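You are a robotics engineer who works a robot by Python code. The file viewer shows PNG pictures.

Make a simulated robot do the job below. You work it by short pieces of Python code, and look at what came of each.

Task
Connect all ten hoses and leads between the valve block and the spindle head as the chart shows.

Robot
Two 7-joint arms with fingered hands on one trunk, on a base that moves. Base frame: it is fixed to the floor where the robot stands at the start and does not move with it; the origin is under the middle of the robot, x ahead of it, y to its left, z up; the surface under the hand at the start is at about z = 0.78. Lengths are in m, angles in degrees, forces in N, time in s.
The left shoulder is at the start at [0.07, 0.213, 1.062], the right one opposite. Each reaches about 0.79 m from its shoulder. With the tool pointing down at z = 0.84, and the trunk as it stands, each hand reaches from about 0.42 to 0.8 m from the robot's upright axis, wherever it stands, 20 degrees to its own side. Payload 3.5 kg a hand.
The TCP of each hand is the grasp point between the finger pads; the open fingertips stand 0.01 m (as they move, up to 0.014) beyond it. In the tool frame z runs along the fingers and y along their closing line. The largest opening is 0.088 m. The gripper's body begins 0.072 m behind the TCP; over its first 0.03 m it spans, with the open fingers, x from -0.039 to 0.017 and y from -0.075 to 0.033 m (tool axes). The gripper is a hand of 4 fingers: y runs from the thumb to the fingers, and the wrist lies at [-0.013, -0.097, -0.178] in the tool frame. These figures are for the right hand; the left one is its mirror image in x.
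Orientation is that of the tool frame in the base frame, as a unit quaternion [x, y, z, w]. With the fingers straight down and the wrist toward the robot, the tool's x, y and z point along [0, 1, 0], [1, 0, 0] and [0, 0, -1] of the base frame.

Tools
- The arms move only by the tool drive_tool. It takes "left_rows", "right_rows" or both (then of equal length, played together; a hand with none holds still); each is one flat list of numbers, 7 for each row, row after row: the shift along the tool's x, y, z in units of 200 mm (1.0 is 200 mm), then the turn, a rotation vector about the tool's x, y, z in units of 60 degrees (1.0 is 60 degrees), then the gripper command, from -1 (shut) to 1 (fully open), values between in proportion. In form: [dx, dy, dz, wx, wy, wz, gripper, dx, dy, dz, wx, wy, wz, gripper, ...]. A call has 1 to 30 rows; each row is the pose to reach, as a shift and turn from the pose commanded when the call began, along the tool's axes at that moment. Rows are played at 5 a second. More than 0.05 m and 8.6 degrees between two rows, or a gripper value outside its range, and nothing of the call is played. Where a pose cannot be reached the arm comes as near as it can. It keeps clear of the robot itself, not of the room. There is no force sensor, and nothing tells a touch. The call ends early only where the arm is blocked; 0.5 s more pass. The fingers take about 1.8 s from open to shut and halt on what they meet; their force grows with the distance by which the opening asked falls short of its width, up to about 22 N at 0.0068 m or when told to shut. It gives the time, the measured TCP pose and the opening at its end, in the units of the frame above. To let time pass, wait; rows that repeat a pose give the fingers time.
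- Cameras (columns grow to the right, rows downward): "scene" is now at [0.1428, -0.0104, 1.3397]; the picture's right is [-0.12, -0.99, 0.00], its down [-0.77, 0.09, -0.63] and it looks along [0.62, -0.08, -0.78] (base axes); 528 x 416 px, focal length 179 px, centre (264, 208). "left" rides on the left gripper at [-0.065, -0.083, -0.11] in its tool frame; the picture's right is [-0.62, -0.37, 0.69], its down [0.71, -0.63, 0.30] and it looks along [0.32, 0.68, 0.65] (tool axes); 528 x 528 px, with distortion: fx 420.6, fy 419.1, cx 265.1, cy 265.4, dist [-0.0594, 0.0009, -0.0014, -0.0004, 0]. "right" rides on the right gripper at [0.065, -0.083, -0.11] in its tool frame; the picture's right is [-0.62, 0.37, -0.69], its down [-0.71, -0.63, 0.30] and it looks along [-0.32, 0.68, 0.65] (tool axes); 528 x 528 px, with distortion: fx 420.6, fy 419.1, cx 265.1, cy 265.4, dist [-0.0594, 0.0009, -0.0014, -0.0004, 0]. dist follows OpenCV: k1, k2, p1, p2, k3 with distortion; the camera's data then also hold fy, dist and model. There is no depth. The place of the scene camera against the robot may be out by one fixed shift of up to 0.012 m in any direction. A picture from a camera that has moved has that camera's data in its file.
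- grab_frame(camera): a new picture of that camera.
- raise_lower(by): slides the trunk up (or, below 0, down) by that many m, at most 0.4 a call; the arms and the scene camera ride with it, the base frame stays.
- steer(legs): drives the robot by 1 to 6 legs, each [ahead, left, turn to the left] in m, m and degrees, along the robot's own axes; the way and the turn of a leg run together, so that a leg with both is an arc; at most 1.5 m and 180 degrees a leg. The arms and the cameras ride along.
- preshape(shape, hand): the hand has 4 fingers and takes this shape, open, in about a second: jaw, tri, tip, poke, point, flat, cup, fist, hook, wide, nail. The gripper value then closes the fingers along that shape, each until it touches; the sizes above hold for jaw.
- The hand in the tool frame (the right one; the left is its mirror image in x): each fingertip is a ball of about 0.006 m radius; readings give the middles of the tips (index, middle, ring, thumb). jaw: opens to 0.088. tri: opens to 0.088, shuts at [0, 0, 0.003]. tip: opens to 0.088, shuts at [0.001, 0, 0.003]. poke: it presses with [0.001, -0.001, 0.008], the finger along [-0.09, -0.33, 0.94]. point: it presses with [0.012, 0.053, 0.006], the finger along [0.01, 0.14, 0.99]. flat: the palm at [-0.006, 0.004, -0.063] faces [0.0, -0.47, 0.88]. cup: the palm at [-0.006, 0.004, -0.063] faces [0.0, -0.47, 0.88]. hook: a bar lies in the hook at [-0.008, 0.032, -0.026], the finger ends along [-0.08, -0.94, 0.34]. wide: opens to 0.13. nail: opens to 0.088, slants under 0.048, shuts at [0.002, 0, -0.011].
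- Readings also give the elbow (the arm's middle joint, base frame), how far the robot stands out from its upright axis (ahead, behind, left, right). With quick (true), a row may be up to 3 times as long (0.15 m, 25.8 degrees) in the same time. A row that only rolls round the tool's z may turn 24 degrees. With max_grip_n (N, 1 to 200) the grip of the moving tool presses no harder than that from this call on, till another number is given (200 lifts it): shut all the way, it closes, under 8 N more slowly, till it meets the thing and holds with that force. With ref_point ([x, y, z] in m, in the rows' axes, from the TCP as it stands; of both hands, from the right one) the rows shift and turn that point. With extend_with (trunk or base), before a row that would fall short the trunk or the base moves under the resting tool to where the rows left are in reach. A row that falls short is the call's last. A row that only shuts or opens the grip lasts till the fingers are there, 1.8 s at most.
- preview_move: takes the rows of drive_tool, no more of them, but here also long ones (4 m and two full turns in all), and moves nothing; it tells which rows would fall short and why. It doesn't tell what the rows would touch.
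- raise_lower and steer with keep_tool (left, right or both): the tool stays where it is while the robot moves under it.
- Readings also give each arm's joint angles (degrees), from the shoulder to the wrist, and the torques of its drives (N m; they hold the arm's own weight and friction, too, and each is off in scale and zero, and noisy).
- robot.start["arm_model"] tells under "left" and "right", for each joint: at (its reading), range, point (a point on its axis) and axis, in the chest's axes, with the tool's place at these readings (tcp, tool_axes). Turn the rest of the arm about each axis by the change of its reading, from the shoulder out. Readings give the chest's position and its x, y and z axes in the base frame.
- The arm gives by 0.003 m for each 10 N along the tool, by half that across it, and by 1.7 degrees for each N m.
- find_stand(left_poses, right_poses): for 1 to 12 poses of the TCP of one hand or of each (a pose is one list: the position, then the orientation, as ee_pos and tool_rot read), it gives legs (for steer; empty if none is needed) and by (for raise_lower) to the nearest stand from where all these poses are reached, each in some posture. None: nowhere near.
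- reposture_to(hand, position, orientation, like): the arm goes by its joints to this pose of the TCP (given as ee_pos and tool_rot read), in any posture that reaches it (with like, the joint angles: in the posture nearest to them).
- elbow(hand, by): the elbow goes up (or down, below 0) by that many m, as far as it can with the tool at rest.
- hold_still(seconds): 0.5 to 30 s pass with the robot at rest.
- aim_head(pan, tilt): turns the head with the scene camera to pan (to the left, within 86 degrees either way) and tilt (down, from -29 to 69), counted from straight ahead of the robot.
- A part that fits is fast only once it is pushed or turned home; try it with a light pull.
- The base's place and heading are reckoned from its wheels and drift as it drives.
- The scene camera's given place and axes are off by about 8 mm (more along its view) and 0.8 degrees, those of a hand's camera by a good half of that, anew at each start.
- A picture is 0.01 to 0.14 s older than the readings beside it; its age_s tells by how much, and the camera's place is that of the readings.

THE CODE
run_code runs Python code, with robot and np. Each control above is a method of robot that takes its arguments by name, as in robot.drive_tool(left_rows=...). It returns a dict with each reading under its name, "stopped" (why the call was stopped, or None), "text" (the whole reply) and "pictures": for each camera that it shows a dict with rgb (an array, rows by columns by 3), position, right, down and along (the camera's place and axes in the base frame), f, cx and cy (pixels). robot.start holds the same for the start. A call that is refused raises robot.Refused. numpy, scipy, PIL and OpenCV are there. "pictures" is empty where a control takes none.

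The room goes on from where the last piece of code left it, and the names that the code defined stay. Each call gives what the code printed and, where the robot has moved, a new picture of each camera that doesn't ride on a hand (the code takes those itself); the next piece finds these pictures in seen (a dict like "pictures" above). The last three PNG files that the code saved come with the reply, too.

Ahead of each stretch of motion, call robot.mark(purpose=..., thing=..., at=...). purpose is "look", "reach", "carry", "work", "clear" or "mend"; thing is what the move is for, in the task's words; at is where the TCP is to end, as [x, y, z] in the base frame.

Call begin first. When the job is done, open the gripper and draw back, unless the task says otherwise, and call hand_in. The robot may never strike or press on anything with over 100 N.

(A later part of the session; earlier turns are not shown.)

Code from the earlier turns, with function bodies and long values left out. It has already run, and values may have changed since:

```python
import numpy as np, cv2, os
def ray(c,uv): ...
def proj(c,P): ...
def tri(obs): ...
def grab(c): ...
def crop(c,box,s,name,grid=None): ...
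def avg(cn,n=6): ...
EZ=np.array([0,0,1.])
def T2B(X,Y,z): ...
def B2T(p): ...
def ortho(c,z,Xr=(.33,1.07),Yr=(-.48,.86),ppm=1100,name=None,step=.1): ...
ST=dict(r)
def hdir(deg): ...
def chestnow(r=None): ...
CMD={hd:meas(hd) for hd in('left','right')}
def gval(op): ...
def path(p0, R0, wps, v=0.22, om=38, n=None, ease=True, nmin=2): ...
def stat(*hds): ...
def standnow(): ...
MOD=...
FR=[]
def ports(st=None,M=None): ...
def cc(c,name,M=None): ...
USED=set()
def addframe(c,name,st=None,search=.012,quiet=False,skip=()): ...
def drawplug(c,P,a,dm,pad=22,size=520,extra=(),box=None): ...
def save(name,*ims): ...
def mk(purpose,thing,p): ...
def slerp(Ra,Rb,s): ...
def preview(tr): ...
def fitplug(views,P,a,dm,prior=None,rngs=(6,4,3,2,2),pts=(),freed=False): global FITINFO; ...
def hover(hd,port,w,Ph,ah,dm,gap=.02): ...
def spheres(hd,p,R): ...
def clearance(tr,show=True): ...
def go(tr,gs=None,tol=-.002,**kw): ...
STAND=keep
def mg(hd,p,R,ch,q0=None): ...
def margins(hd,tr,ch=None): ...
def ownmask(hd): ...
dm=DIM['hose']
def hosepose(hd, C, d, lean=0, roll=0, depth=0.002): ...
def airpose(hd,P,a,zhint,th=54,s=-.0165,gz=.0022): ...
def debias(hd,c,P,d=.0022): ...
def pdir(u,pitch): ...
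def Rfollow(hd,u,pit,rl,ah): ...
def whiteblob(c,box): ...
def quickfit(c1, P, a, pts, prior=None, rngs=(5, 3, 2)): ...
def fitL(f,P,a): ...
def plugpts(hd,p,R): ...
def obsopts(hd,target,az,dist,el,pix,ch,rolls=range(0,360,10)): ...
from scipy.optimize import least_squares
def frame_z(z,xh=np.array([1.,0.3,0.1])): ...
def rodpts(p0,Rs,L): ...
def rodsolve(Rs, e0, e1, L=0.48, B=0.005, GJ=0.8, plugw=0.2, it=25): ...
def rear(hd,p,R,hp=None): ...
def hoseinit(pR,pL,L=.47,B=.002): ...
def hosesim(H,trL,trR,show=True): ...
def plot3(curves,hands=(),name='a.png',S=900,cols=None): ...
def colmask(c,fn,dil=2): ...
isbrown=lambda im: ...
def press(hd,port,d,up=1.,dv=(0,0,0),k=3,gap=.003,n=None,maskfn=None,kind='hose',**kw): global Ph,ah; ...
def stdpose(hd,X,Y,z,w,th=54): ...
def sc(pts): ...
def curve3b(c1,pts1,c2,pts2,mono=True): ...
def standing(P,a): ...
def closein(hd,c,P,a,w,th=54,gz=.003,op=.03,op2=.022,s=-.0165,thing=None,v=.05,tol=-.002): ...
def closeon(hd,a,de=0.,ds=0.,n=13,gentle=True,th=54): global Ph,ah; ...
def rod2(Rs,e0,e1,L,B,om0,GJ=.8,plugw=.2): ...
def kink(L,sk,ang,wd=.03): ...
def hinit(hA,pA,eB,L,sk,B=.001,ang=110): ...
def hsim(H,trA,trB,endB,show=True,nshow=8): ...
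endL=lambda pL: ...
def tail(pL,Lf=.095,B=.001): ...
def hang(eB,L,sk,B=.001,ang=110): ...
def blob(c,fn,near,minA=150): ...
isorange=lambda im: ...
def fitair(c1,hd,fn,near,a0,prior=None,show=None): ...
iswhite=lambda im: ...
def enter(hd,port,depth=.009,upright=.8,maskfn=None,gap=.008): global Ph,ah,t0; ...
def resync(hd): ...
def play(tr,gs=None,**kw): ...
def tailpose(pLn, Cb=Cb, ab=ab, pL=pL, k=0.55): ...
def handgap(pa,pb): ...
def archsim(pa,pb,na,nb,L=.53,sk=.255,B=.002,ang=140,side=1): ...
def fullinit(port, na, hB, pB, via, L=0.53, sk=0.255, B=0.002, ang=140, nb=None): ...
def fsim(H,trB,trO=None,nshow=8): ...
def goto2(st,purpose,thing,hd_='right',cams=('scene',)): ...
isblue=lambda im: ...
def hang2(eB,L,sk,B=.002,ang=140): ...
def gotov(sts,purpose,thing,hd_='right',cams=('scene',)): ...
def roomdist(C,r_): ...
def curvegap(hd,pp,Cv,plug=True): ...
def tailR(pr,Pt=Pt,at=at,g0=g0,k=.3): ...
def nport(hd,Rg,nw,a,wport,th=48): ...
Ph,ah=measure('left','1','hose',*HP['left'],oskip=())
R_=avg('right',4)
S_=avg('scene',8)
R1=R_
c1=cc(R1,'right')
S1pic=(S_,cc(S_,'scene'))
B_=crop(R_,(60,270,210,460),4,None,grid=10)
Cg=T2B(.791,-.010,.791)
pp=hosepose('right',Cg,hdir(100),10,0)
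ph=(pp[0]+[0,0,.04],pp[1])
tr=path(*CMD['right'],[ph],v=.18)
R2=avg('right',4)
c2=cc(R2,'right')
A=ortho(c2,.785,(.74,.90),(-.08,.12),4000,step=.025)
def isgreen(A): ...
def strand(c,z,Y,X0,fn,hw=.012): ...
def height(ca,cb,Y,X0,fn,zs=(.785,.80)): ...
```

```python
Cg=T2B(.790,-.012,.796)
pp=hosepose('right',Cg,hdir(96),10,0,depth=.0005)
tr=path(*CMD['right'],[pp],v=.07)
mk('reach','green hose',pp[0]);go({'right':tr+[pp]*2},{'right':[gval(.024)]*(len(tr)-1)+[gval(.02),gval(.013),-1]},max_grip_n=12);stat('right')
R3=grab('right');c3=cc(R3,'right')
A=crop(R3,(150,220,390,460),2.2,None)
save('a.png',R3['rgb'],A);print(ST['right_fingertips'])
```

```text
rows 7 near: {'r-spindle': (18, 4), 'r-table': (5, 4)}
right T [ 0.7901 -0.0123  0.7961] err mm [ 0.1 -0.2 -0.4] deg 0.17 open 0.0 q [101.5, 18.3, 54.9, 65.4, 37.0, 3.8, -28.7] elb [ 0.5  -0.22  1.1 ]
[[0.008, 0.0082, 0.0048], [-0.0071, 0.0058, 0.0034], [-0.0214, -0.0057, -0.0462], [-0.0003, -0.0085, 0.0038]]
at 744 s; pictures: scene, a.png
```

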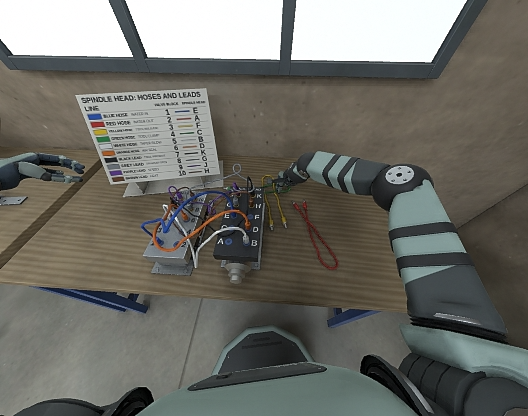

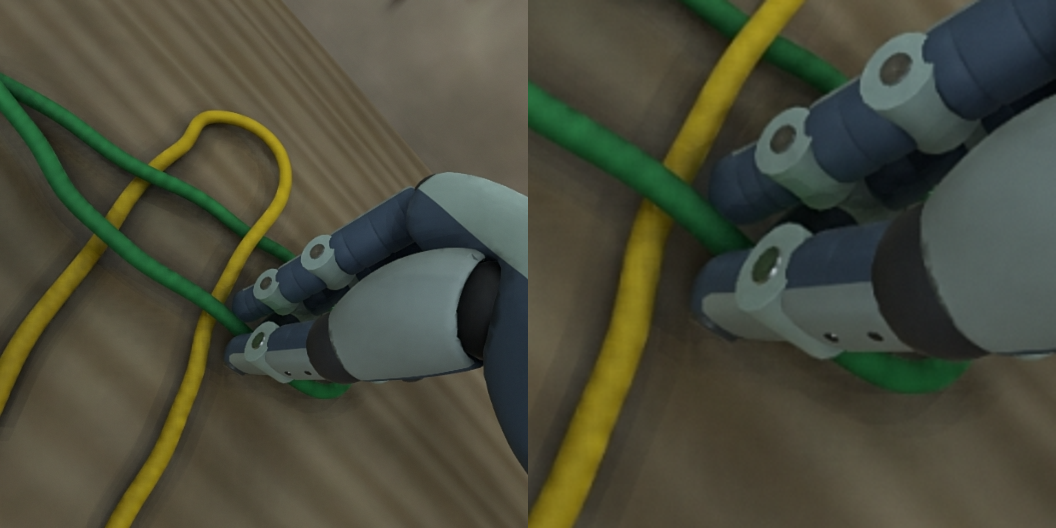

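```python
p0,R0_=CMD['right']
W=[(T2B(.79,-.035,.83),R0_),hosepose('right',T2B(.785,-.15,.89),hdir(92),5,0),hosepose('right',T2B(.77,-.25,.98),hdir(88),0,0)]
tr=path(p0,R0_,W,v=.14)
print(margins('right',tr))
mk('carry','green hose',W[-1][0]);go({'right':tr});stat('right')
R4=grab('right');S_=avg('scene',4)
save('a.png',R4['rgb'],crop(S_,(230,110,400,280),3.1,None))
```

```text
[41, 43, 45, 44, 43, 42, 41, 39, 37, 35, 33, 31, 31]
rows 13 near: {'r-spindle': (26, 0), 'r-table': (11, 0)}
right T [ 0.7698 -0.2499  0.981 ] err mm [-0.2  0.1 -1. ] deg 0.12 open 0.0 q [133.3, 41.6, 46.4, 76.6, 57.1, -7.5, -43.4] elb [ 0.42 -0.35  1.21]
at 748 s; pictures: scene, a.png
```

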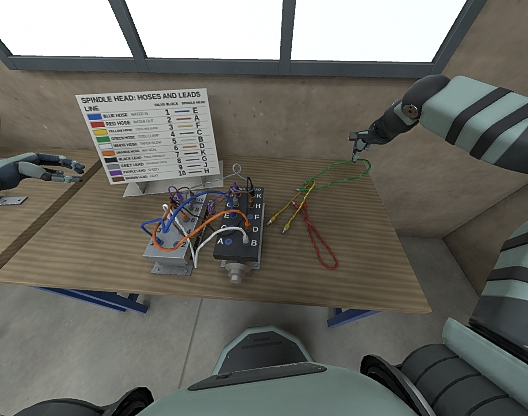

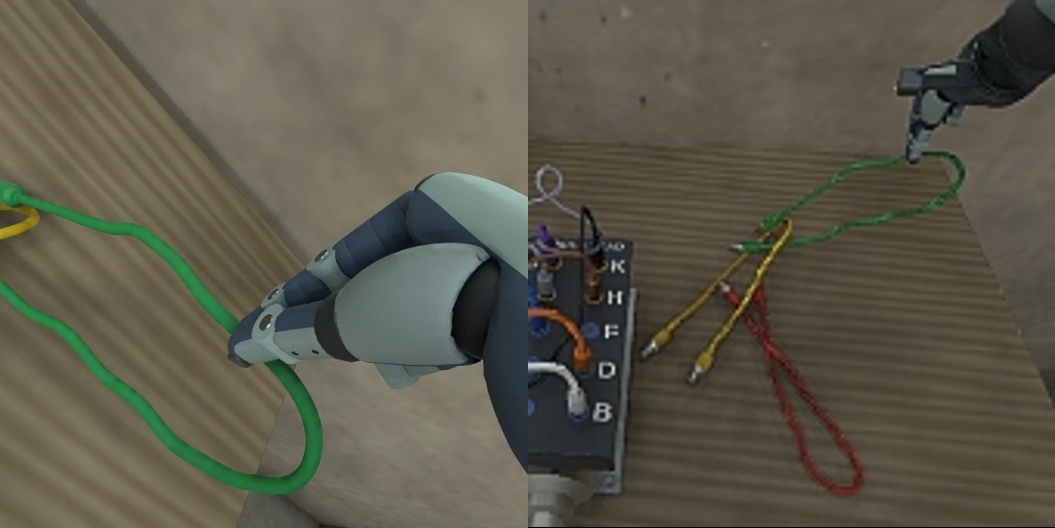

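```python
p0,R0_=CMD['right']
for rl in (-20,20):
    pp=hosepose('right',T2B(.76,-.27,1.13),hdir(88),0,rl);print(rl,B2T(pp[1][:,2]).round(2),mg('right',*pp,chestnow()))
```

```text
-20 [ 0.34 -0.01 -0.94] 18
20 [-0.34  0.01 -0.94] 9
at 748 s; pictures: none, as the robot has not moved
```

```python
for X,rl in ((.74,-20),(.72,-25),(.70,-30)):
    pp=hosepose('right',T2B(X,-.27,1.14),hdir(85),0,rl);print(X,mg('right',*pp,chestnow()))
pp=hosepose('right',T2B(.74,-.28,1.13),hdir(85),0,-22)
tr=path(*CMD['right'],[pp],v=.14)
mk('carry','green hose',pp[0]);go({'right':tr});stat('right')
R4=grab('right');S_=avg('scene',4)
save('a.png',R4['rgb'],crop(S_,(230,90,420,280),3.1,None))
```

```text
0.74 15
0.72 12
0.7 9
rows 8 near: {}
right T [ 0.7381 -0.2787  1.1322] err mm [-1.1  1.2  0.3] deg 0.31 open 0.0 q [154.6, 52.0, 49.6, 92.4, 62.8, 7.4, -42.1] elb [ 0.35 -0.4   1.24]
at 753 s; pictures: scene, a.png
```

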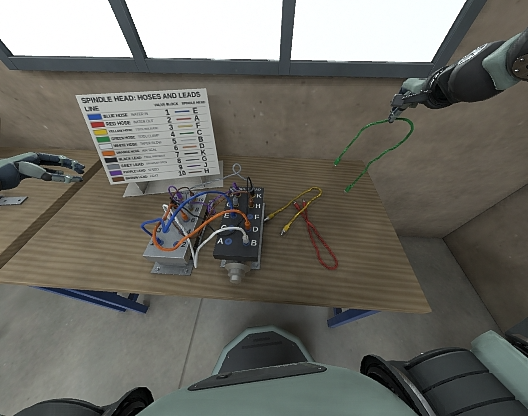

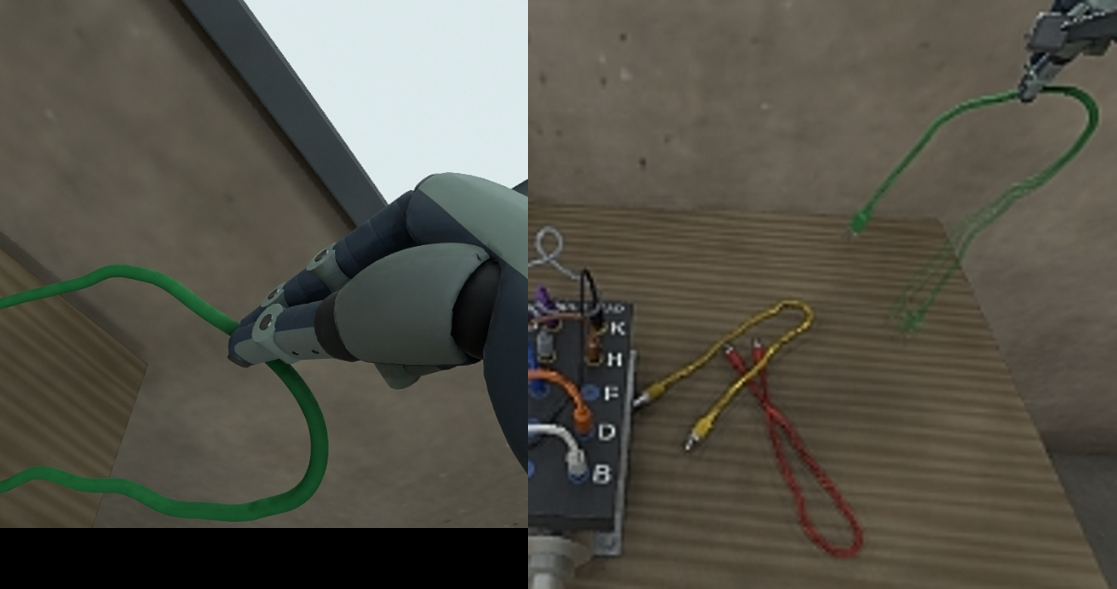

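```python
S2pic=(S_,cc(S_,'scene'))
r=goto2((-.12,.07,-3),'carry','green hose',hd_='right');stat()
S_=avg('scene',4);R_=grab('right');cS=cc(S_,'scene')
save('a.png',R_['rgb'],crop(S_,(130,60,400,260),3.1,None,grid=20))
```

```text
ride 6.2 s None
resync left [ 0.4 -0.8 -0.5] 0.11
resync right [-0.8 -0.3  1. ] 0.1
stand [-0.117  0.066 -2.8    1.063] offset [-8.6 16.4  0.1  0.1  0.1 90.8] [['A']] res 0.0
left T [0.4244 0.4393 1.0606] err mm [-0.4  0.8  0.5] deg 0.11 open 0.0262 q [143.7, 83.8, 63.1, 93.7, 56.6, -17.0, -29.2] elb [0.02 0.57 1.1 ]
right T [ 0.4433 -0.342   1.131 ] err mm [ 0.8  0.3 -1. ] deg 0.1 open 0.0 q [154.5, 52.0, 49.6, 92.2, 62.7, 7.4, -42.1] elb [ 0.03 -0.37  1.23]
at 765 s; pictures: scene, a.png
```

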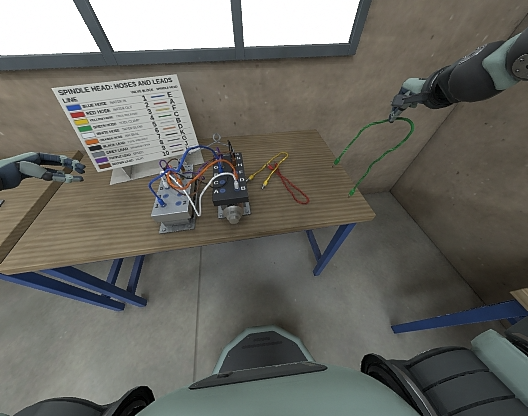

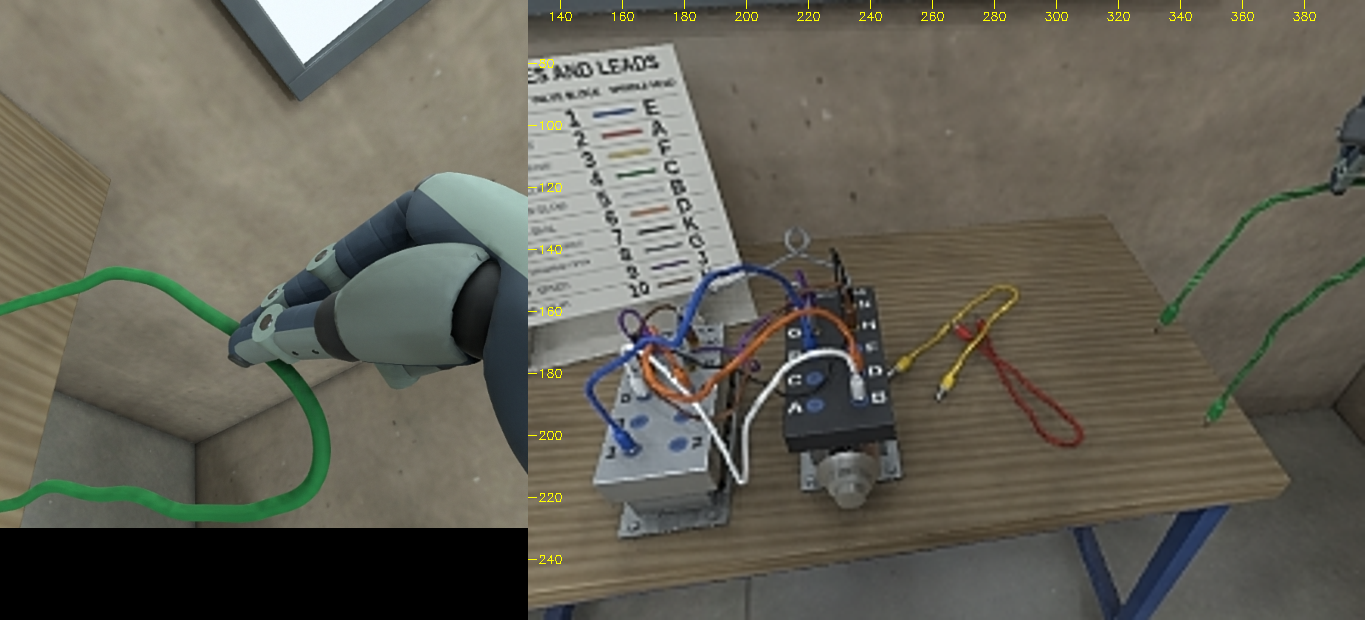

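```python
print(STAND,[(np.array(MOD['so'][k])*1e3).round(1) for k in range(STAND-3,STAND+1)] if isinstance(MOD['so'],(list,np.ndarray)) else {k:(v*1e3).round(1) for k,v in list(MOD['so'].items())[-4:]})
```

```text
18 {15: array([-10.9,  -1.6,   0.1,   0.1,   0.1,   3.8]), 16: array([-6.4,  8.1,  0.1,  0.1,  0.1,  9.9]), 17: array([-7.9, 10.5,  0.1,  0.1,  0.1, 15.1]), 18: array([-8.6, 16.4,  0.1,  0.1,  0.1, 90.8])}
at 765 s; pictures: none, as the robot has not moved
```

```python
def relocate(names=('scene',),search=.022,nav=4):
    pics={nm:avg(nm,nav) for nm in names};o00=MOD['so'][STAND].copy()
    for it,se in enumerate((search,.008,.006)):
        n0=len(FR);obs=[]
        for nm,c in pics.items():
            ob=addframe(c,nm,search=se,quiet=True);obs.append((cc(c,nm),ob,.3 if nm=='scene' else .7))
        def res(x):
            MOD['so'][STAND]=o00+[x[0],x[1],0,0,0,x[2]];P=ports()
            return np.concatenate([(proj(c,P[k])-ob[k])/sg for c,ob,sg in obs for k in ob]+[x/[.015,.015,.006]])
        s=least_squares(res,np.zeros(3),loss='cauchy',f_scale=2,x_scale=.001);res(s.x)
        if it<2: del FR[n0:]
    print('stand',np.round(standnow(),3),'offset',(MOD['so'][STAND]*1e3).round(1),[list(o[1]) for o in obs],'res',np.abs(s.fun).max().round(1))
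MOD['so'][STAND]=MOD['so'][STAND-1].copy();FR.pop()
relocate(('scene','left'))
S_=avg('scene',6);cS=cc(S_,'scene');L_=avg('left',3);cL=cc(L_,'left')
def overlay(c,box,s,pts,grid=10):
    A=crop(c,box,s,None,grid=grid)
    for v in pts:
        u=(proj(c,v)-box[:2]+.5)*s
        if np.all(np.abs(u)<5000):cv2.circle(A,(int(u[0]),int(u[1])),2,(255,0,0),-1)
    return A
save('a.png',overlay(cS,(140,130,260,230),6,ports().values()),overlay(cL,(300,250,528,500),2.5,ports().values(),20))
```

```text
stand [-0.117  0.066 -2.8    1.063] offset [-5.7 10.4  0.1  0.1  0.1 19.7] [['A'], ['2', '3', '4']] res 1.3
at 765 s; pictures: a.png
```

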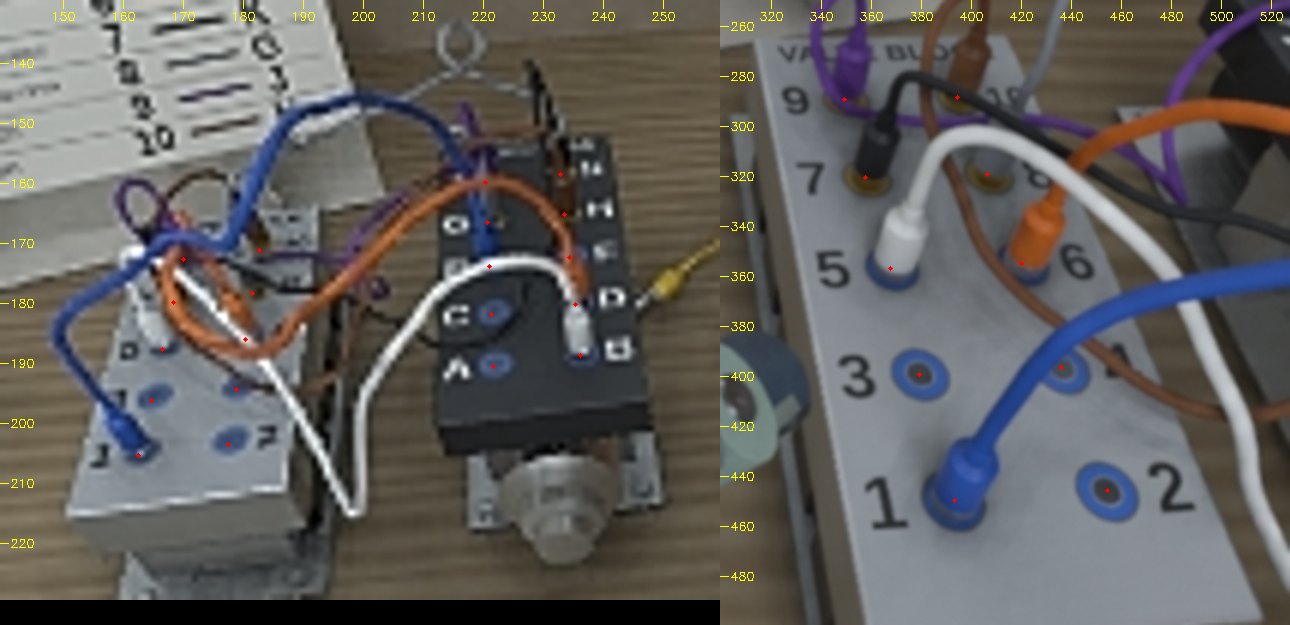

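```python
def px(L,x0,y0,s):return [(x0+x/s-.5,y0+y/s-.5) for x,y in L]
cS1=S1pic[1]
Wc=curve3b(cS,px([(575,305),(550,270),(500,260),(440,280),(400,335),(365,400),(358,460),(352,513),(310,440),(260,355),(200,290),(137,254)],140,130,6),cS1,px([(693,525),(690,500),(665,475),(610,467),(520,490),(450,560),(403,610),(393,705),(370,600),(335,510),(260,400),(210,335),(200,345)],130,150,6))
Oc=curve3b(cS,px([(575,275),(550,210),(485,180),(400,220),(310,300),(245,355),(185,320),(165,265),(175,220),(215,270),(235,315)],140,130,6),cS1,px([(707,450),(705,435),(685,385),(620,365),(500,405),(400,490),(300,555),(230,602),(160,570),(145,505),(200,420),(250,330),(290,345),(320,385),(330,400)],130,150,6))
Bc=curve3b(cS,px([(485,230),(465,160),(420,110),(360,97),(285,125),(245,200),(225,245),(160,240),(55,330),(120,425)],140,130,6),cS1,px([(620,385),(618,370),(590,285),(510,252),(400,280),(300,355),(212,490),(182,415),(70,455),(160,535),(170,545)],130,150,6))
for nm,Cv in (('white',Wc),('orange',Oc),('blue',Bc)):
    print(nm);print(np.array([np.r_[B2T(v[:3]),v[3]] for v in Cv]).round(3))
```

```text
white
[[0.474 0.076 0.942 0.   ]
 [0.479 0.086 0.963 0.   ]
 [0.466 0.109 0.984 0.   ]
 [0.445 0.136 0.993 0.   ]
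 [0.425 0.158 0.979 0.   ]
 [0.426 0.186 0.936 0.   ]
 [0.423 0.2   0.895 0.   ]
 [0.424 0.217 0.848 0.   ]
 [0.464 0.237 0.87  0.   ]
 [0.489 0.252 0.916 0.   ]
 [0.513 0.276 0.946 0.   ]
 [0.55  0.316 0.946 0.   ]]
orange
[[0.516 0.075 0.927 0.   ]
 [0.52  0.083 0.971 0.   ]
 [0.49  0.11  1.015 0.   ]
 [0.45  0.147 1.027 0.   ]
 [0.411 0.186 1.018 0.   ]
 [0.393 0.216 1.006 0.   ]
 [0.4   0.235 1.023 0.   ]
 [0.521 0.291 0.959 0.   ]
 [0.532 0.278 0.978 0.002]
 [0.555 0.282 0.925 0.   ]
 [0.565 0.288 0.882 0.   ]]
blue
[[0.559 0.125 0.932 0.   ]
 [0.555 0.127 0.984 0.   ]
 [0.532 0.139 1.031 0.   ]
 [0.497 0.158 1.062 0.   ]
 [0.435 0.176 1.089 0.   ]
 [0.475 0.218 1.027 0.001]
 [0.413 0.211 1.05  0.   ]
 [0.447 0.251 1.03  0.   ]
 [0.469 0.331 0.966 0.   ]
 [0.476 0.337 0.887 0.   ]]
at 765 s; pictures: none, as the robot has not moved
```

```python
def onX(c,uv,X):
    o,v=ray(c,uv);return o+v*(X-B2T(o)[0])/B2T(v)[0]
save('a.png',crop(S_,(320,100,425,210),8,None,grid=10))
cR=cc(R_,'right');pr=CMD['right']
tl=curve3b(cR,[(222,322),(170,290),(120,272),(60,288),(5,307)],cS,[(388,119),(378,121),(368,124),(358,132),(348,145),(338,159)])
print(np.array([np.r_[B2T(v[:3]),v[3]] for v in tl]).round(3))
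lg=curve3b(cR,[(280,372),(318,425),(310,485),(240,512),(130,497),(50,488),(5,504)],cS,[(398,118),(407,118),(412,124),(410,135),(400,143),(385,152),(372,163),(362,177),(352,191)])
print(np.array([np.r_[B2T(v[:3]),v[3]] for v in lg]).round(3))
for X in (.40,.43,.46):print(X,B2T(onX(cS,(347.5,196.5),X)).round(3),B2T(onX(cS,(332,166),X)).round(3))
```

```text
[[ 0.444 -0.332  1.122  0.   ]
 [ 0.456 -0.316  1.112  0.   ]
 [ 0.492 -0.316  1.076  0.   ]
 [ 0.511 -0.312  1.028  0.   ]
 [ 0.51  -0.3    0.996  0.   ]]
[[ 0.424 -0.347  1.134  0.   ]
 [ 0.431 -0.403  1.113  0.   ]
 [ 0.397 -0.372  1.122  0.   ]
 [ 0.398 -0.376  1.088  0.   ]
 [ 0.411 -0.358  1.047  0.   ]
 [ 0.428 -0.35   0.994  0.   ]
 [ 0.428 -0.346  0.96   0.   ]]
0.4 [ 0.4   -0.301  0.88 ] [ 0.4   -0.2    1.023]
0.43 [ 0.43  -0.33   0.843] [ 0.43  -0.22   0.998]
0.46 [ 0.46  -0.358  0.805] [ 0.46  -0.24   0.972]
at 765 s; pictures: a.png
```

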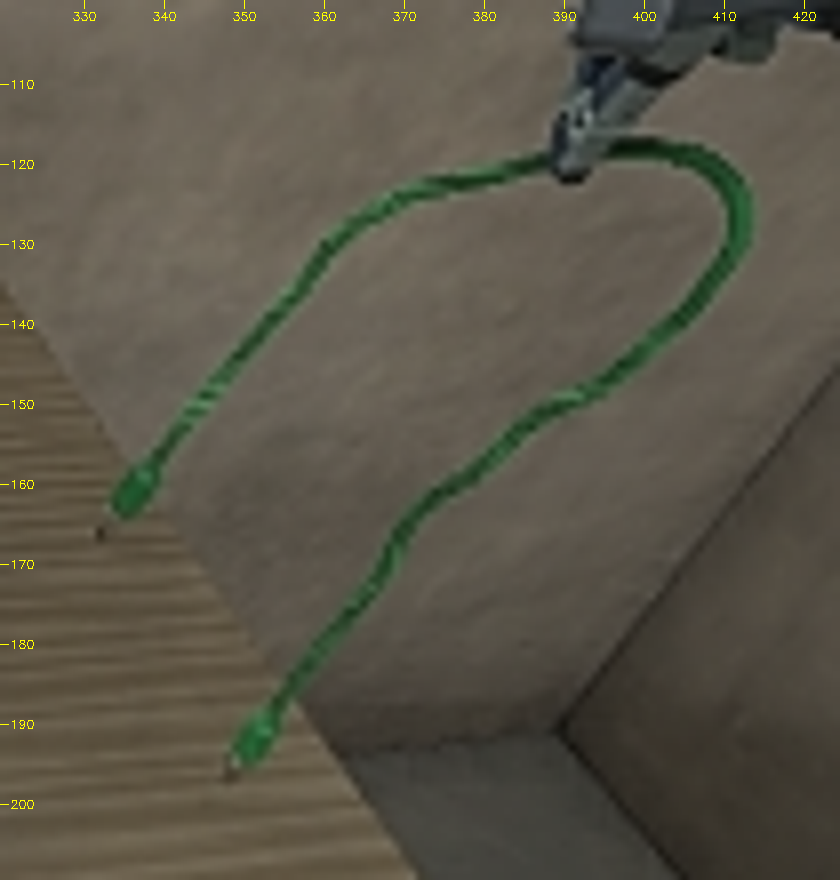

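```python
WA=-55
pr,Rr=CMD['right'];pR2=(T2B(.425,-.105,1.105),Rr)
pL2=stdpose('left',.42-.06*np.cos(np.radians(WA)),-.10-.06*np.sin(np.radians(WA)),.835,WA,49)
p0,R0_=CMD['left']
trL=path(p0,R0_,[(T2B(.32,.33,1.04),slerp(R0_,pL2[1],.3)),(T2B(.29,.10,.95),slerp(R0_,pL2[1],.7)),(T2B(.33,-.01,.87),pL2[1]),pL2])
trR=path(pr,Rr,[pR2],n=len(trL))
clearance({'left':trL,'right':trR});print(margins('left',trL),margins('right',trR),preview({'left':trL,'right':trR}))
OBST={'white':Wc[:,:3],'orange':np.delete(Oc[:,:3],[8],0),'blue':np.delete(Bc[:,:3],[5],0)}
print({k:min(curvegap('left',pp,Cv,plug=False) for pp in trL) for k,Cv in OBST.items()})
```

```text
rows 17 near: {}
left hand would fall short: row 6, 7, 8, 9, 10, 11, 12, 13, 14, 15, 16, 17 (row 6: joint 4 at its end (1 is at the shoulder); short by 0.017 m and 1.0 degrees; another posture of the arm reaches the last pose; with extend_with the robot looks for a place from which the rows are in reach)
left fingertips at the last pose, as now bent (base frame): [[0.372, -0.164, 0.838], [0.37, -0.156, 0.828], [0.332, -0.119, 0.85], [0.334, -0.171, 0.834]]
right fingertips at the last pose, as now bent (base frame): [[0.375, -0.224, 1.102], [0.376, -0.235, 1.101], [0.342, -0.23, 1.154], [0.37, -0.224, 1.098]]
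[24, 23, 21, 14, 5, -99, -99, -99, -99, -99, -99, 1, 8, 5, 5, 9, 10] [15, 14, 14, 14, 14, 15, 15, 15, 15, 16, 16, 16, 16, 16, 16, 16, 16] False
{'white': 105, 'orange': 74, 'blue': 99}
at 765 s; pictures: scene
```

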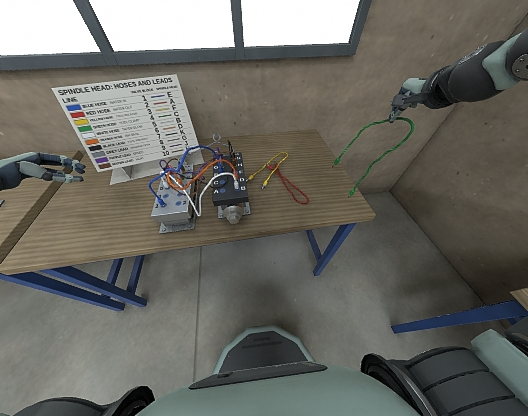

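```python
WA=-60
pL2=stdpose('left',.42-.06*np.cos(np.radians(WA)),-.10-.06*np.sin(np.radians(WA)),.835,WA,49)
res_=[]
for X1,X2,z2,w1 in [(x1,x2,z2,w1) for x1 in (.35,.38) for x2 in (.33,.35) for z2 in (.93,.98,1.03) for w1 in (-70,-85)]:
    t_=path(p0,R0_,[stdpose('left',X1,.33,z2+.05,w1,49),stdpose('left',X2,.12,z2,w1,49),stdpose('left',.36,-.01,.88,(w1+WA)/2,49),pL2])
    m_=min(margins('left',t_));g_=min(min(curvegap('left',pp,Cv,plug=False) for pp in t_) for Cv in OBST.values());n_=min(roomdist(*spheres('left',*pp))['nose'] for pp in t_)
    res_.append((m_,g_,round(n_*1e3),X1,X2,z2,w1))
for r_ in sorted(res_,reverse=True)[:12]:print(r_)
```

```text
(11, 26, 42, 0.35, 0.35, 1.03, -85)
(11, 19, 42, 0.38, 0.35, 1.03, -85)
(10, 11, 43, 0.38, 0.35, 0.93, -85)
(10, 6, 43, 0.35, 0.35, 0.98, -85)
(10, -2, 42, 0.38, 0.35, 0.98, -85)
(9, 17, 43, 0.35, 0.35, 0.93, -85)
(8, 37, 42, 0.38, 0.33, 1.03, -85)
(7, 46, 42, 0.35, 0.33, 1.03, -85)
(7, 28, 44, 0.38, 0.35, 1.03, -70)
(6, 34, 44, 0.35, 0.35, 1.03, -70)
(5, 24, 42, 0.35, 0.33, 0.98, -85)
(5, 21, 43, 0.38, 0.33, 0.93, -85)
at 765 s; pictures: none, as the robot has not moved
```

```python
trL=path(p0,R0_,[stdpose('left',.35,.33,1.08,-85,49),stdpose('left',.35,.12,1.03,-85,49),stdpose('left',.36,-.01,.89,-72,49),pL2])
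trR=path(pr,Rr,[pR2],n=len(trL)-3)
mk('reach','green hose plug',pL2[0]);go({'left':trL,'right':trR},{'left':[gval(.03)]});stat()
L_=grab('left');S_=grab('scene');cS=cc(S_,'scene');cL=cc(L_,'left')
save('a.png',L_['rgb'],crop(S_,(230,90,380,240),3.5,None,grid=10))
```

```text
rows 16 near: {}
left T [ 0.3888 -0.0483  0.8365] err mm [-1.2 -0.3  1.5] deg 0.22 open 0.0296 q [106.7, -5.2, 60.7, 105.3, 64.7, 49.4, 72.3] elb [0.24 0.21 1.14]
right T [ 0.4256 -0.1057  1.104 ] err mm [ 0.6 -0.7 -1. ] deg 0.1 open 0.0 q [151.4, 19.5, 58.1, 106.1, 72.4, 6.4, 3.5] elb [ 0.09 -0.23  1.31]
at 771 s; pictures: scene, a.png
```

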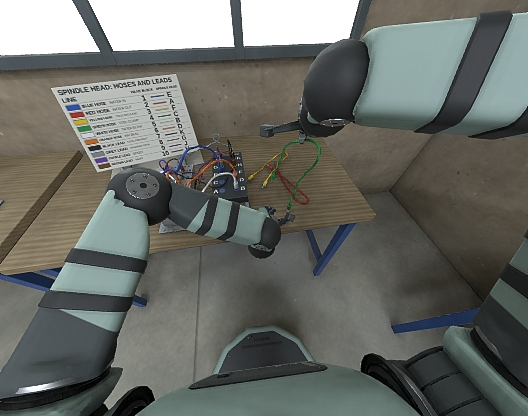

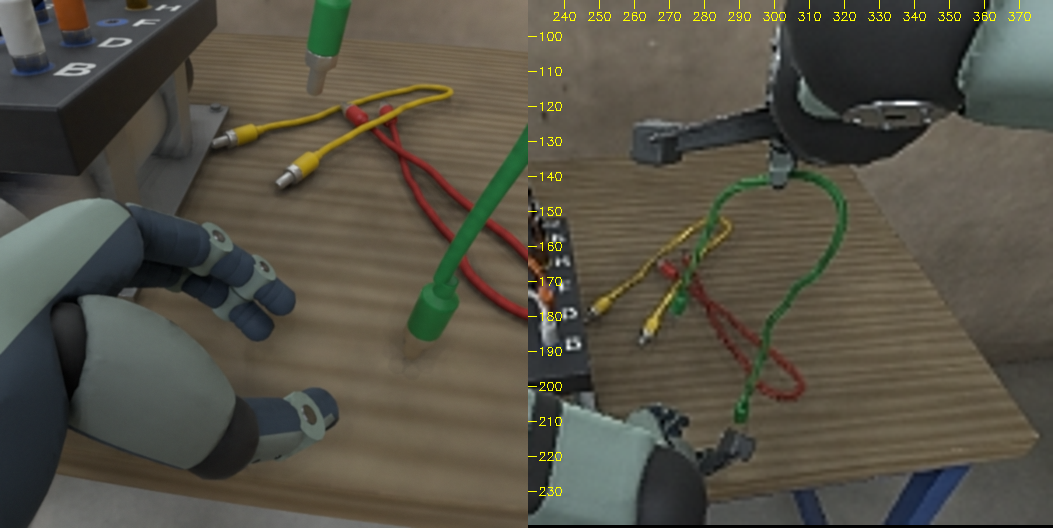

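```python
print(dm)
for i in range(4):
    L_=grab('left');cL=cc(L_,'left');u,r_=blob(cL,isgreen,(432,312));print(np.round(u,1),r_)
S_=grab('scene');cS=cc(S_,'scene')
C,e=tri([(cL,u),(cS,(290.3,207))]);print(B2T(C).round(4),e)
P,a=fitair(cL,'left',isgreen,u,-EZ);print(B2T(P).round(4),B2T(a).round(3),B2T(P+a*dm[0]).round(4),FITINFO)
save('a.png',drawplug(cL,P,a,dm,25,500))
```

```text
[0.0155 0.0035 0.006  0.0215 0.0072 0.003  0.007  0.0037]
[437.3 315.4] 19.378298
[437.4 315.4] 19.378298
[437.4 315.4] 19.378298
[437.3 315.4] 19.378298
[ 0.441  -0.1157  0.8078] [np.float64(0.0007730273285626098), np.float64(0.0007730273285625647)]
[ 0.4251 -0.1067  0.8088] [ 0.099 -0.005 -0.995] [ 0.4266 -0.1068  0.7934] [43]
at 774 s; pictures: a.png
```

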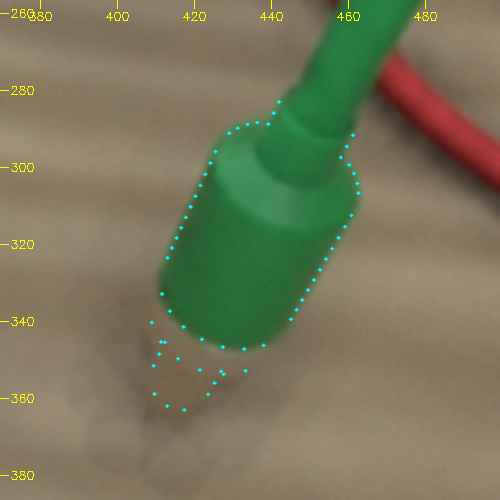

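```python
pr,Rr=CMD['right'];p2=pr-[0,0,.014];mk('carry','green hose',p2)
play({'right':path(pr,Rr,[(p2,Rr)],n=3)})
L_=avg('left',2);cL=cc(L_,'left');Pold=P.copy()
P,a=fitair(cL,'left',isgreen,u+[-10,20],a);print(B2T(P).round(4),B2T(a).round(3),B2T(P+a*dm[0]).round(4),FITINFO)
Ps,as_=fitplug([(cL,ownmask('left'),['pin','tip','nut'])],P,a,dm,lambda P_,a_:np.r_[standing(P_,a_),(a_-a)/.15],rngs=(4,3,2,2));print(B2T(Ps).round(4),B2T(as_).round(3),B2T(Ps+as_*dm[0]).round(4),FITINFO)
save('a.png',drawplug(cL,P,a,dm,25,450),drawplug(cL,Ps,as_,dm,25,450))
```

```text
[ 0.4494 -0.1137  0.7666] [-0.155  0.169 -0.973] [ 0.447  -0.1111  0.7515] [40]
[ 0.4237 -0.0996  0.7946] [-0.468  0.441 -0.766] [ 0.4165 -0.0928  0.7827] [39]
at 776 s; pictures: scene, a.png
```

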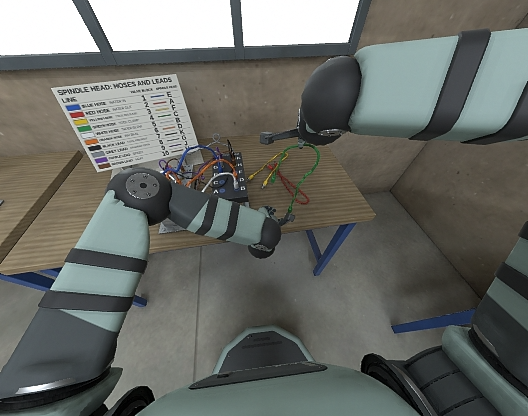

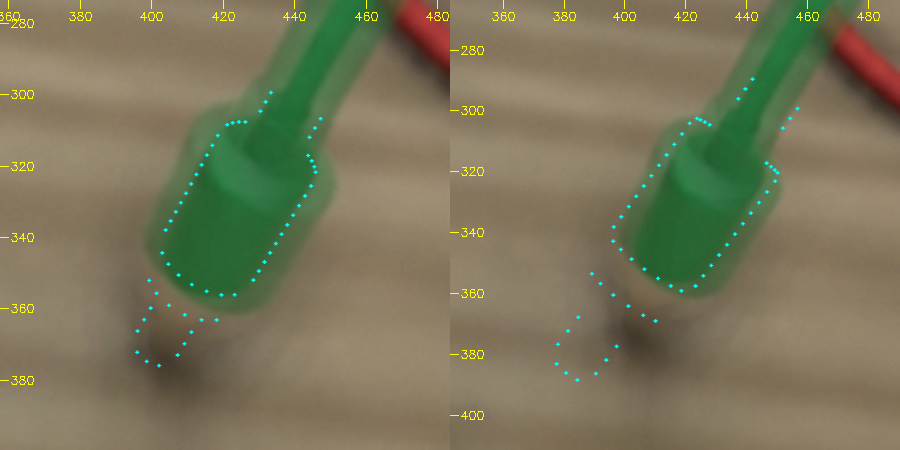

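```python
for i in range(3):
    L_=grab('left');cL=cc(L_,'left');u,r_=blob(cL,isgreen,(425,330));print(np.round(u,1),r_)
P,a=fitair(cL,'left',isgreen,u,-EZ);print(B2T(P).round(4),B2T(a).round(3),B2T(P+a*dm[0]).round(4),FITINFO)
Ps,as_=fitplug([(cL,ownmask('left'),['pin','tip','nut'])],P,a,dm,lambda P_,a_:np.r_[standing(P_,a_),(a_-a)/.15],rngs=(4,3,2,2));print(B2T(Ps).round(4),B2T(as_).round(3),B2T(Ps+as_*dm[0]).round(4),FITINFO)
save('a.png',drawplug(cL,P,a,dm,25,450),drawplug(cL,Ps,as_,dm,25,450))
```

```text
[427.7 332.3] 18.575197
[427.6 332.3] 18.575197
[427.7 332.1] 18.575197
[ 0.4275 -0.1068  0.7952] [ 0.101  0.003 -0.995] [ 0.4291 -0.1068  0.7798] [43]
[ 0.4264 -0.1063  0.7973] [ 0.137 -0.018 -0.99 ] [ 0.4285 -0.1066  0.782 ] [43]
at 776 s; pictures: a.png
```

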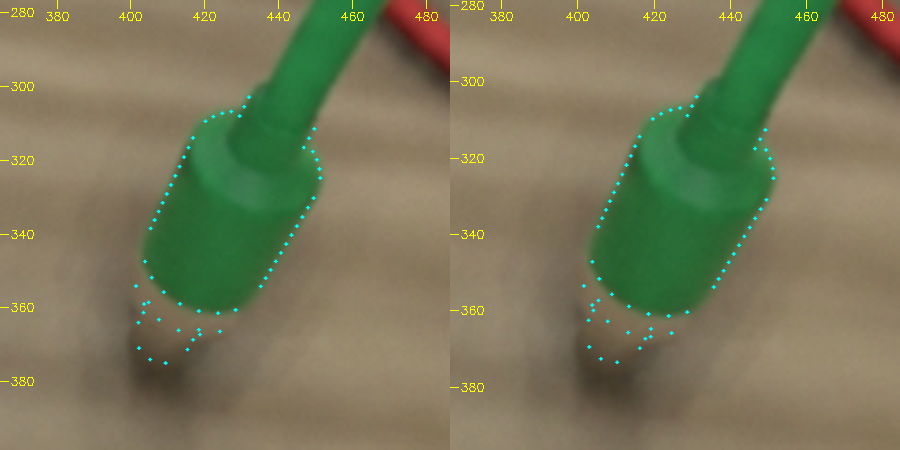

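```python
P,a=closein('left',L_,Ps,as_,-60,th=49,gz=.0035,s=-.016)
```

```text
rows 10 near: {'l-table': (19, 6)}
left T [ 0.4234 -0.1051  0.8132] err mm [-0.  -0.7 -0.2] deg 0.23 open 0.0217 q [98.7, -14.7, 56.5, 86.5, 55.2, 56.3, 61.6] elb [0.23 0.16 1.09]
moved [ 0.7  0.6 -0.5] theta 50.1 ay 0.03 [30]
index s -19.0 e 4.1 y 15.9 r 16.4
middle s -9.2 e -4.6 y 14.5 r 15.3
thumb s -16.8 e -0.5 y -12.8 r 12.8
at 779 s; pictures: scene, a.png
```

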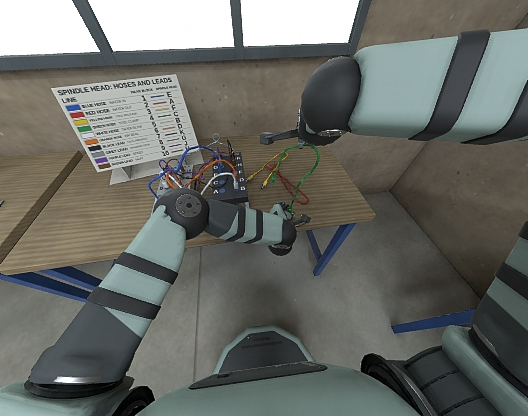

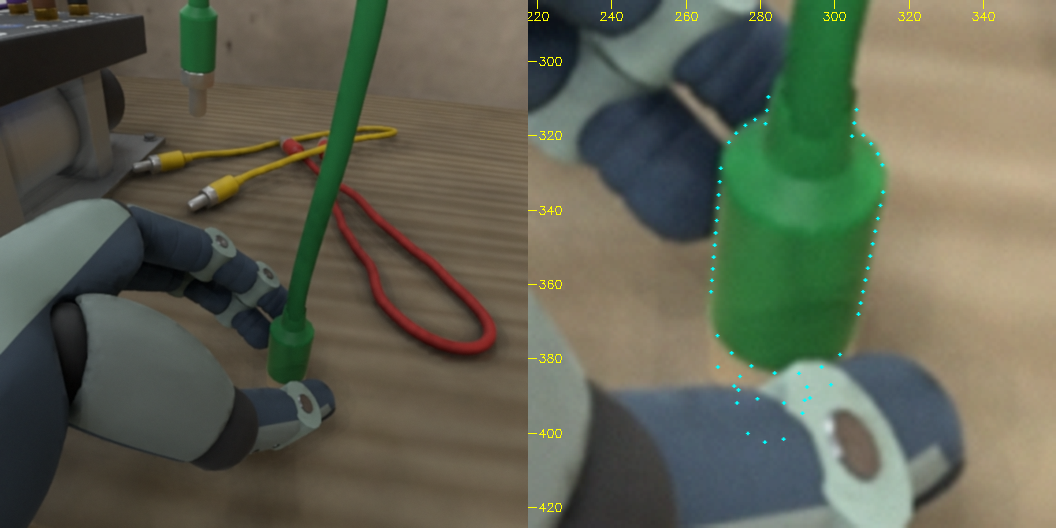

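```python
closeon('left',a,de=.0008,ds=-.001,gentle=True,n=17,th=50);print(Ph,ah)
```

```text
axis at grip [-1.4  0.2 -0.4] theta 47.5 [28]
opening 0.0106
index s -19.8 e 6.5 y 9.6 r 11.6
middle s -8.6 e -3.6 y 11.2 r 11.7
thumb s -14.4 e 0.8 y -10.3 r 10.4
[0.0119 0.0003 0.0117] [0.7376 0.003  0.6752]
at 782 s; pictures: scene, a.png
```

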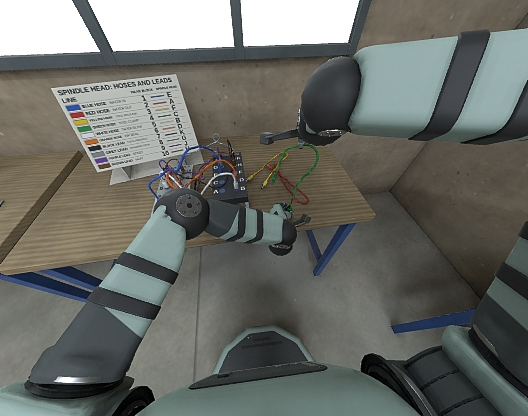

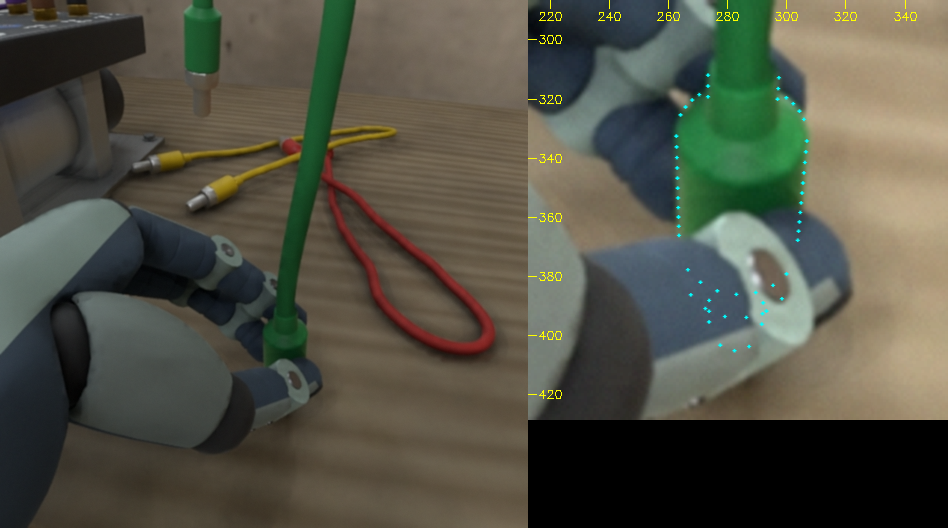

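```python
WC=-48
Pp=ports();pLh=hover('left','C',WC,Ph,ah,dm,gap=.015);ch=chestnow()
print('L margin',mg('left',*pLh,ch),B2T(pLh[0]).round(3))
CL_,rL_=spheres('left',*pLh)
def segd(C,a_,b_):
    t=np.clip((C-a_)@(b_-a_)/((b_-a_)@(b_-a_)),0,1);return np.linalg.norm(C-a_-t[:,None]*(b_-a_),axis=1)
def losgap(cp,tg,CL_,rL_,occ):
    g1=(segd(CL_,tg,cp)-rL_).min()
    pl=np.array([Pp[k]+[0,0,z] for k in occ for z in (.008,.018,.028)]);g2=(segd(pl,tg,cp)-.0072).min()
    return g1,g2
tg=Pp['C']+[0,0,.012];top=Pp['C']+[0,0,.05];out=[]
for az in (-120,-112,-104,-70,-62):
  for el in (30,38,46):
    for dist in (.34,.40):
      cp=tg+dist*(hdir(az)*np.cos(np.radians(el))+EZ*np.sin(np.radians(el)));g1,g2=losgap(cp,tg,CL_,rL_,USED)
      for pix in ((135,235),(120,120),(265,110),(110,400)):
        for pp in obsopts('right',tg,az,dist,el,pix,ch,rolls=range(0,360,15)):
            ix=pp[1][:,0]
            if abs(ix[2])>.6 or pp[1][2,2]>.3:continue
            d_=np.linalg.norm(pp[0]-top)
            if d_>.28:continue
            m_=mg('right',*pp,ch)
            if m_<12:continue
            out.append((az,el,dist,pix,m_,round(d_,3),B2T(pp[0]).round(2),B2T(ix).round(2),B2T(pp[1][:,2]).round(2),round(g1*1e3),round(g2*1e3),round(handgap(pLh,pp)*1e3),pp))
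print(len(out))
for o in sorted(out,key=lambda o:-o[6][2])[:45]:print(*o[:-1])
```

```text
L margin 35 [0.524 0.129 0.943]
854
-112 46 0.4 (265, 110) 24 0.247 [0.48 0.01 1.16] [ 0.37 -0.79 -0.49] [0.91 0.42 0.  ] 6 22 74
-104 46 0.4 (265, 110) 32 0.247 [0.5  0.   1.16] [ 0.45 -0.74 -0.51] [ 0.85  0.53 -0.01] 8 20 86
-120 46 0.4 (120, 120) 23 0.254 [0.41 0.03 1.15] [ 0.52 -0.69 -0.5 ] [ 0.77  0.63 -0.08] 4 25 66
-120 46 0.4 (265, 110) 33 0.248 [0.42 0.03 1.15] [ 0.68 -0.71 -0.18] [0.73 0.66 0.19] 4 25 59
-120 46 0.4 (265, 110) 26 0.248 [0.44 0.02 1.15] [ 0.5  -0.79 -0.35] [0.86 0.49 0.12] 4 25 60
-112 46 0.4 (120, 120) 33 0.254 [0.42 0.02 1.15] [ 0.61 -0.61 -0.5 ] [ 0.67  0.73 -0.08] 6 22 74
-112 46 0.4 (265, 110) 41 0.248 [0.44 0.01 1.15] [ 0.76 -0.62 -0.2 ] [0.65 0.74 0.19] 6 22 69
-112 46 0.4 (265, 110) 36 0.248 [0.46 0.01 1.15] [ 0.58 -0.73 -0.36] [0.8  0.59 0.11] 6 22 70
-104 46 0.4 (120, 120) 33 0.254 [0.44 0.   1.15] [ 0.69 -0.52 -0.5 ] [ 0.57  0.82 -0.08] 8 20 83
-104 46 0.4 (265, 110) 48 0.248 [0.46 0.   1.15] [ 0.82 -0.52 -0.22] [0.56 0.81 0.18] 8 20 80
-104 46 0.4 (265, 110) 40 0.247 [0.48 0.   1.15] [ 0.66 -0.65 -0.38] [0.73 0.68 0.1 ] 8 20 82
-104 46 0.4 (265, 110) 18 0.248 [ 0.52 -0.01  1.15] [ 0.21 -0.77 -0.6 ] [ 0.92  0.37 -0.15] 8 20 92
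-120 46 0.4 (120, 120) 36 0.256 [0.39 0.03 1.14] [ 0.71 -0.62 -0.34] [ 0.65  0.76 -0.03] 4 25 69
-120 46 0.4 (265, 110) 30 0.25 [0.4  0.03 1.14] [ 0.82 -0.57 -0.01] [0.56 0.8  0.23] 4 25 60
-112 46 0.4 (120, 120) 37 0.256 [0.4  0.01 1.14] [ 0.79 -0.51 -0.35] [ 0.53  0.84 -0.03] 6 22 78
-112 46 0.4 (265, 110) 39 0.25 [0.42 0.01 1.14] [ 0.88 -0.47 -0.02] [0.46 0.86 0.23] 6 22 69
-104 46 0.4 (120, 120) 37 0.256 [ 0.42 -0.01  1.14] [ 0.85 -0.4  -0.35] [ 0.41  0.91 -0.03] 8 20 87
-104 46 0.4 (265, 110) 51 0.249 [0.44 0.   1.14] [ 0.93 -0.36 -0.04] [0.36 0.9  0.23] 8 20 79
-120 38 0.4 (120, 120) 20 0.257 [0.39 0.   1.13] [ 0.51 -0.64 -0.58] [0.8  0.61 0.03] 9 22 79
-120 38 0.4 (265, 110) 24 0.251 [ 0.41 -0.    1.13] [ 0.65 -0.71 -0.28] [0.76 0.57 0.3 ] 9 22 74
-120 46 0.4 (135, 235) 28 0.233 [ 0.47 -0.01  1.13] [-0.77 -0.33 -0.54] [ 0.57  0.03 -0.82] 4 25 76
-120 46 0.4 (120, 120) 31 0.257 [ 0.51 -0.05  1.13] [-0.85  0.08 -0.52] [ 0.5  -0.13 -0.85] 4 25 120
-120 46 0.4 (265, 110) 30 0.251 [0.39 0.02 1.13] [ 0.9  -0.4   0.18] [0.36 0.91 0.22] 4 25 65
-120 46 0.4 (110, 400) 39 0.23 [0.45 0.01 1.13] [-0.97 -0.16 -0.2 ] [ 0.15  0.29 -0.95] 4 25 67
-120 46 0.4 (110, 400) 43 0.23 [0.46 0.   1.13] [-1.    0.04 -0.05] [ 0.06  0.36 -0.93] 4 25 75
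-112 38 0.4 (120, 120) 33 0.257 [ 0.41 -0.01  1.13] [ 0.6  -0.56 -0.58] [0.7  0.72 0.03] 11 18 88
-112 38 0.4 (265, 110) 33 0.251 [ 0.43 -0.02  1.13] [ 0.73 -0.62 -0.29] [0.68 0.67 0.29] 11 18 85
-112 38 0.4 (265, 110) 33 0.251 [ 0.45 -0.02  1.13] [ 0.55 -0.69 -0.47] [0.83 0.53 0.2 ] 11 18 87
-112 46 0.4 (135, 235) 33 0.233 [ 0.49 -0.01  1.13] [-0.71 -0.45 -0.55] [ 0.57  0.11 -0.82] 6 22 86
-112 46 0.4 (120, 120) 33 0.257 [ 0.53 -0.05  1.13] [-0.86 -0.04 -0.51] [ 0.52 -0.06 -0.85] 6 22 132
-112 46 0.4 (265, 110) 40 0.251 [0.4  0.01 1.13] [ 0.94 -0.29  0.16] [0.25 0.94 0.23] 6 22 73
-112 46 0.4 (110, 400) 18 0.23 [0.46 0.   1.13] [-0.91 -0.35 -0.23] [ 0.13  0.3  -0.95] 6 22 77
-112 46 0.4 (110, 400) 12 0.23 [ 0.47 -0.    1.13] [-0.98 -0.16 -0.09] [ 0.03  0.34 -0.94] 6 22 84
-104 38 0.4 (120, 120) 41 0.257 [ 0.43 -0.03  1.13] [ 0.68 -0.46 -0.57] [0.59 0.81 0.04] 12 14 99
-104 38 0.4 (265, 110) 45 0.251 [ 0.45 -0.03  1.13] [ 0.8  -0.52 -0.3 ] [0.59 0.75 0.29] 12 14 97
-104 38 0.4 (265, 110) 42 0.251 [ 0.47 -0.03  1.13] [ 0.63 -0.61 -0.47] [0.75 0.63 0.19] 12 14 99
-104 46 0.4 (135, 235) 23 0.233 [ 0.51 -0.02  1.13] [-0.62 -0.55 -0.56] [ 0.55  0.19 -0.81] 8 20 97
-104 46 0.4 (265, 110) 52 0.251 [ 0.42 -0.01  1.13] [ 0.97 -0.18  0.14] [0.14 0.96 0.23] 8 20 83
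-120 38 0.4 (120, 120) 28 0.259 [0.38 0.   1.12] [ 0.69 -0.59 -0.41] [0.68 0.73 0.09] 9 22 86
-120 46 0.4 (135, 235) 18 0.234 [0.41 0.02 1.12] [ 0.33 -0.84 -0.44] [ 0.81  0.49 -0.32] 4 25 59
-120 46 0.4 (135, 235) 33 0.234 [ 0.48 -0.02  1.12] [-0.89 -0.13 -0.43] [ 0.43  0.01 -0.9 ] 4 25 85
-120 46 0.4 (120, 120) 36 0.258 [0.37 0.02 1.12] [ 0.85 -0.49 -0.17] [ 0.5   0.87 -0.02] 4 25 77
-120 46 0.4 (120, 120) 33 0.259 [ 0.51 -0.07  1.12] [-0.89  0.29 -0.36] [ 0.34 -0.13 -0.93] 4 25 133
-120 46 0.4 (265, 110) 32 0.253 [0.37 0.02 1.12] [ 0.91 -0.21  0.35] [0.15 0.97 0.18] 4 25 71
-120 46 0.4 (110, 400) 35 0.231 [0.42 0.01 1.12] [-0.73 -0.55 -0.41] [ 0.35  0.21 -0.91] 4 25 57
at 782 s; pictures: none, as the robot has not moved
```

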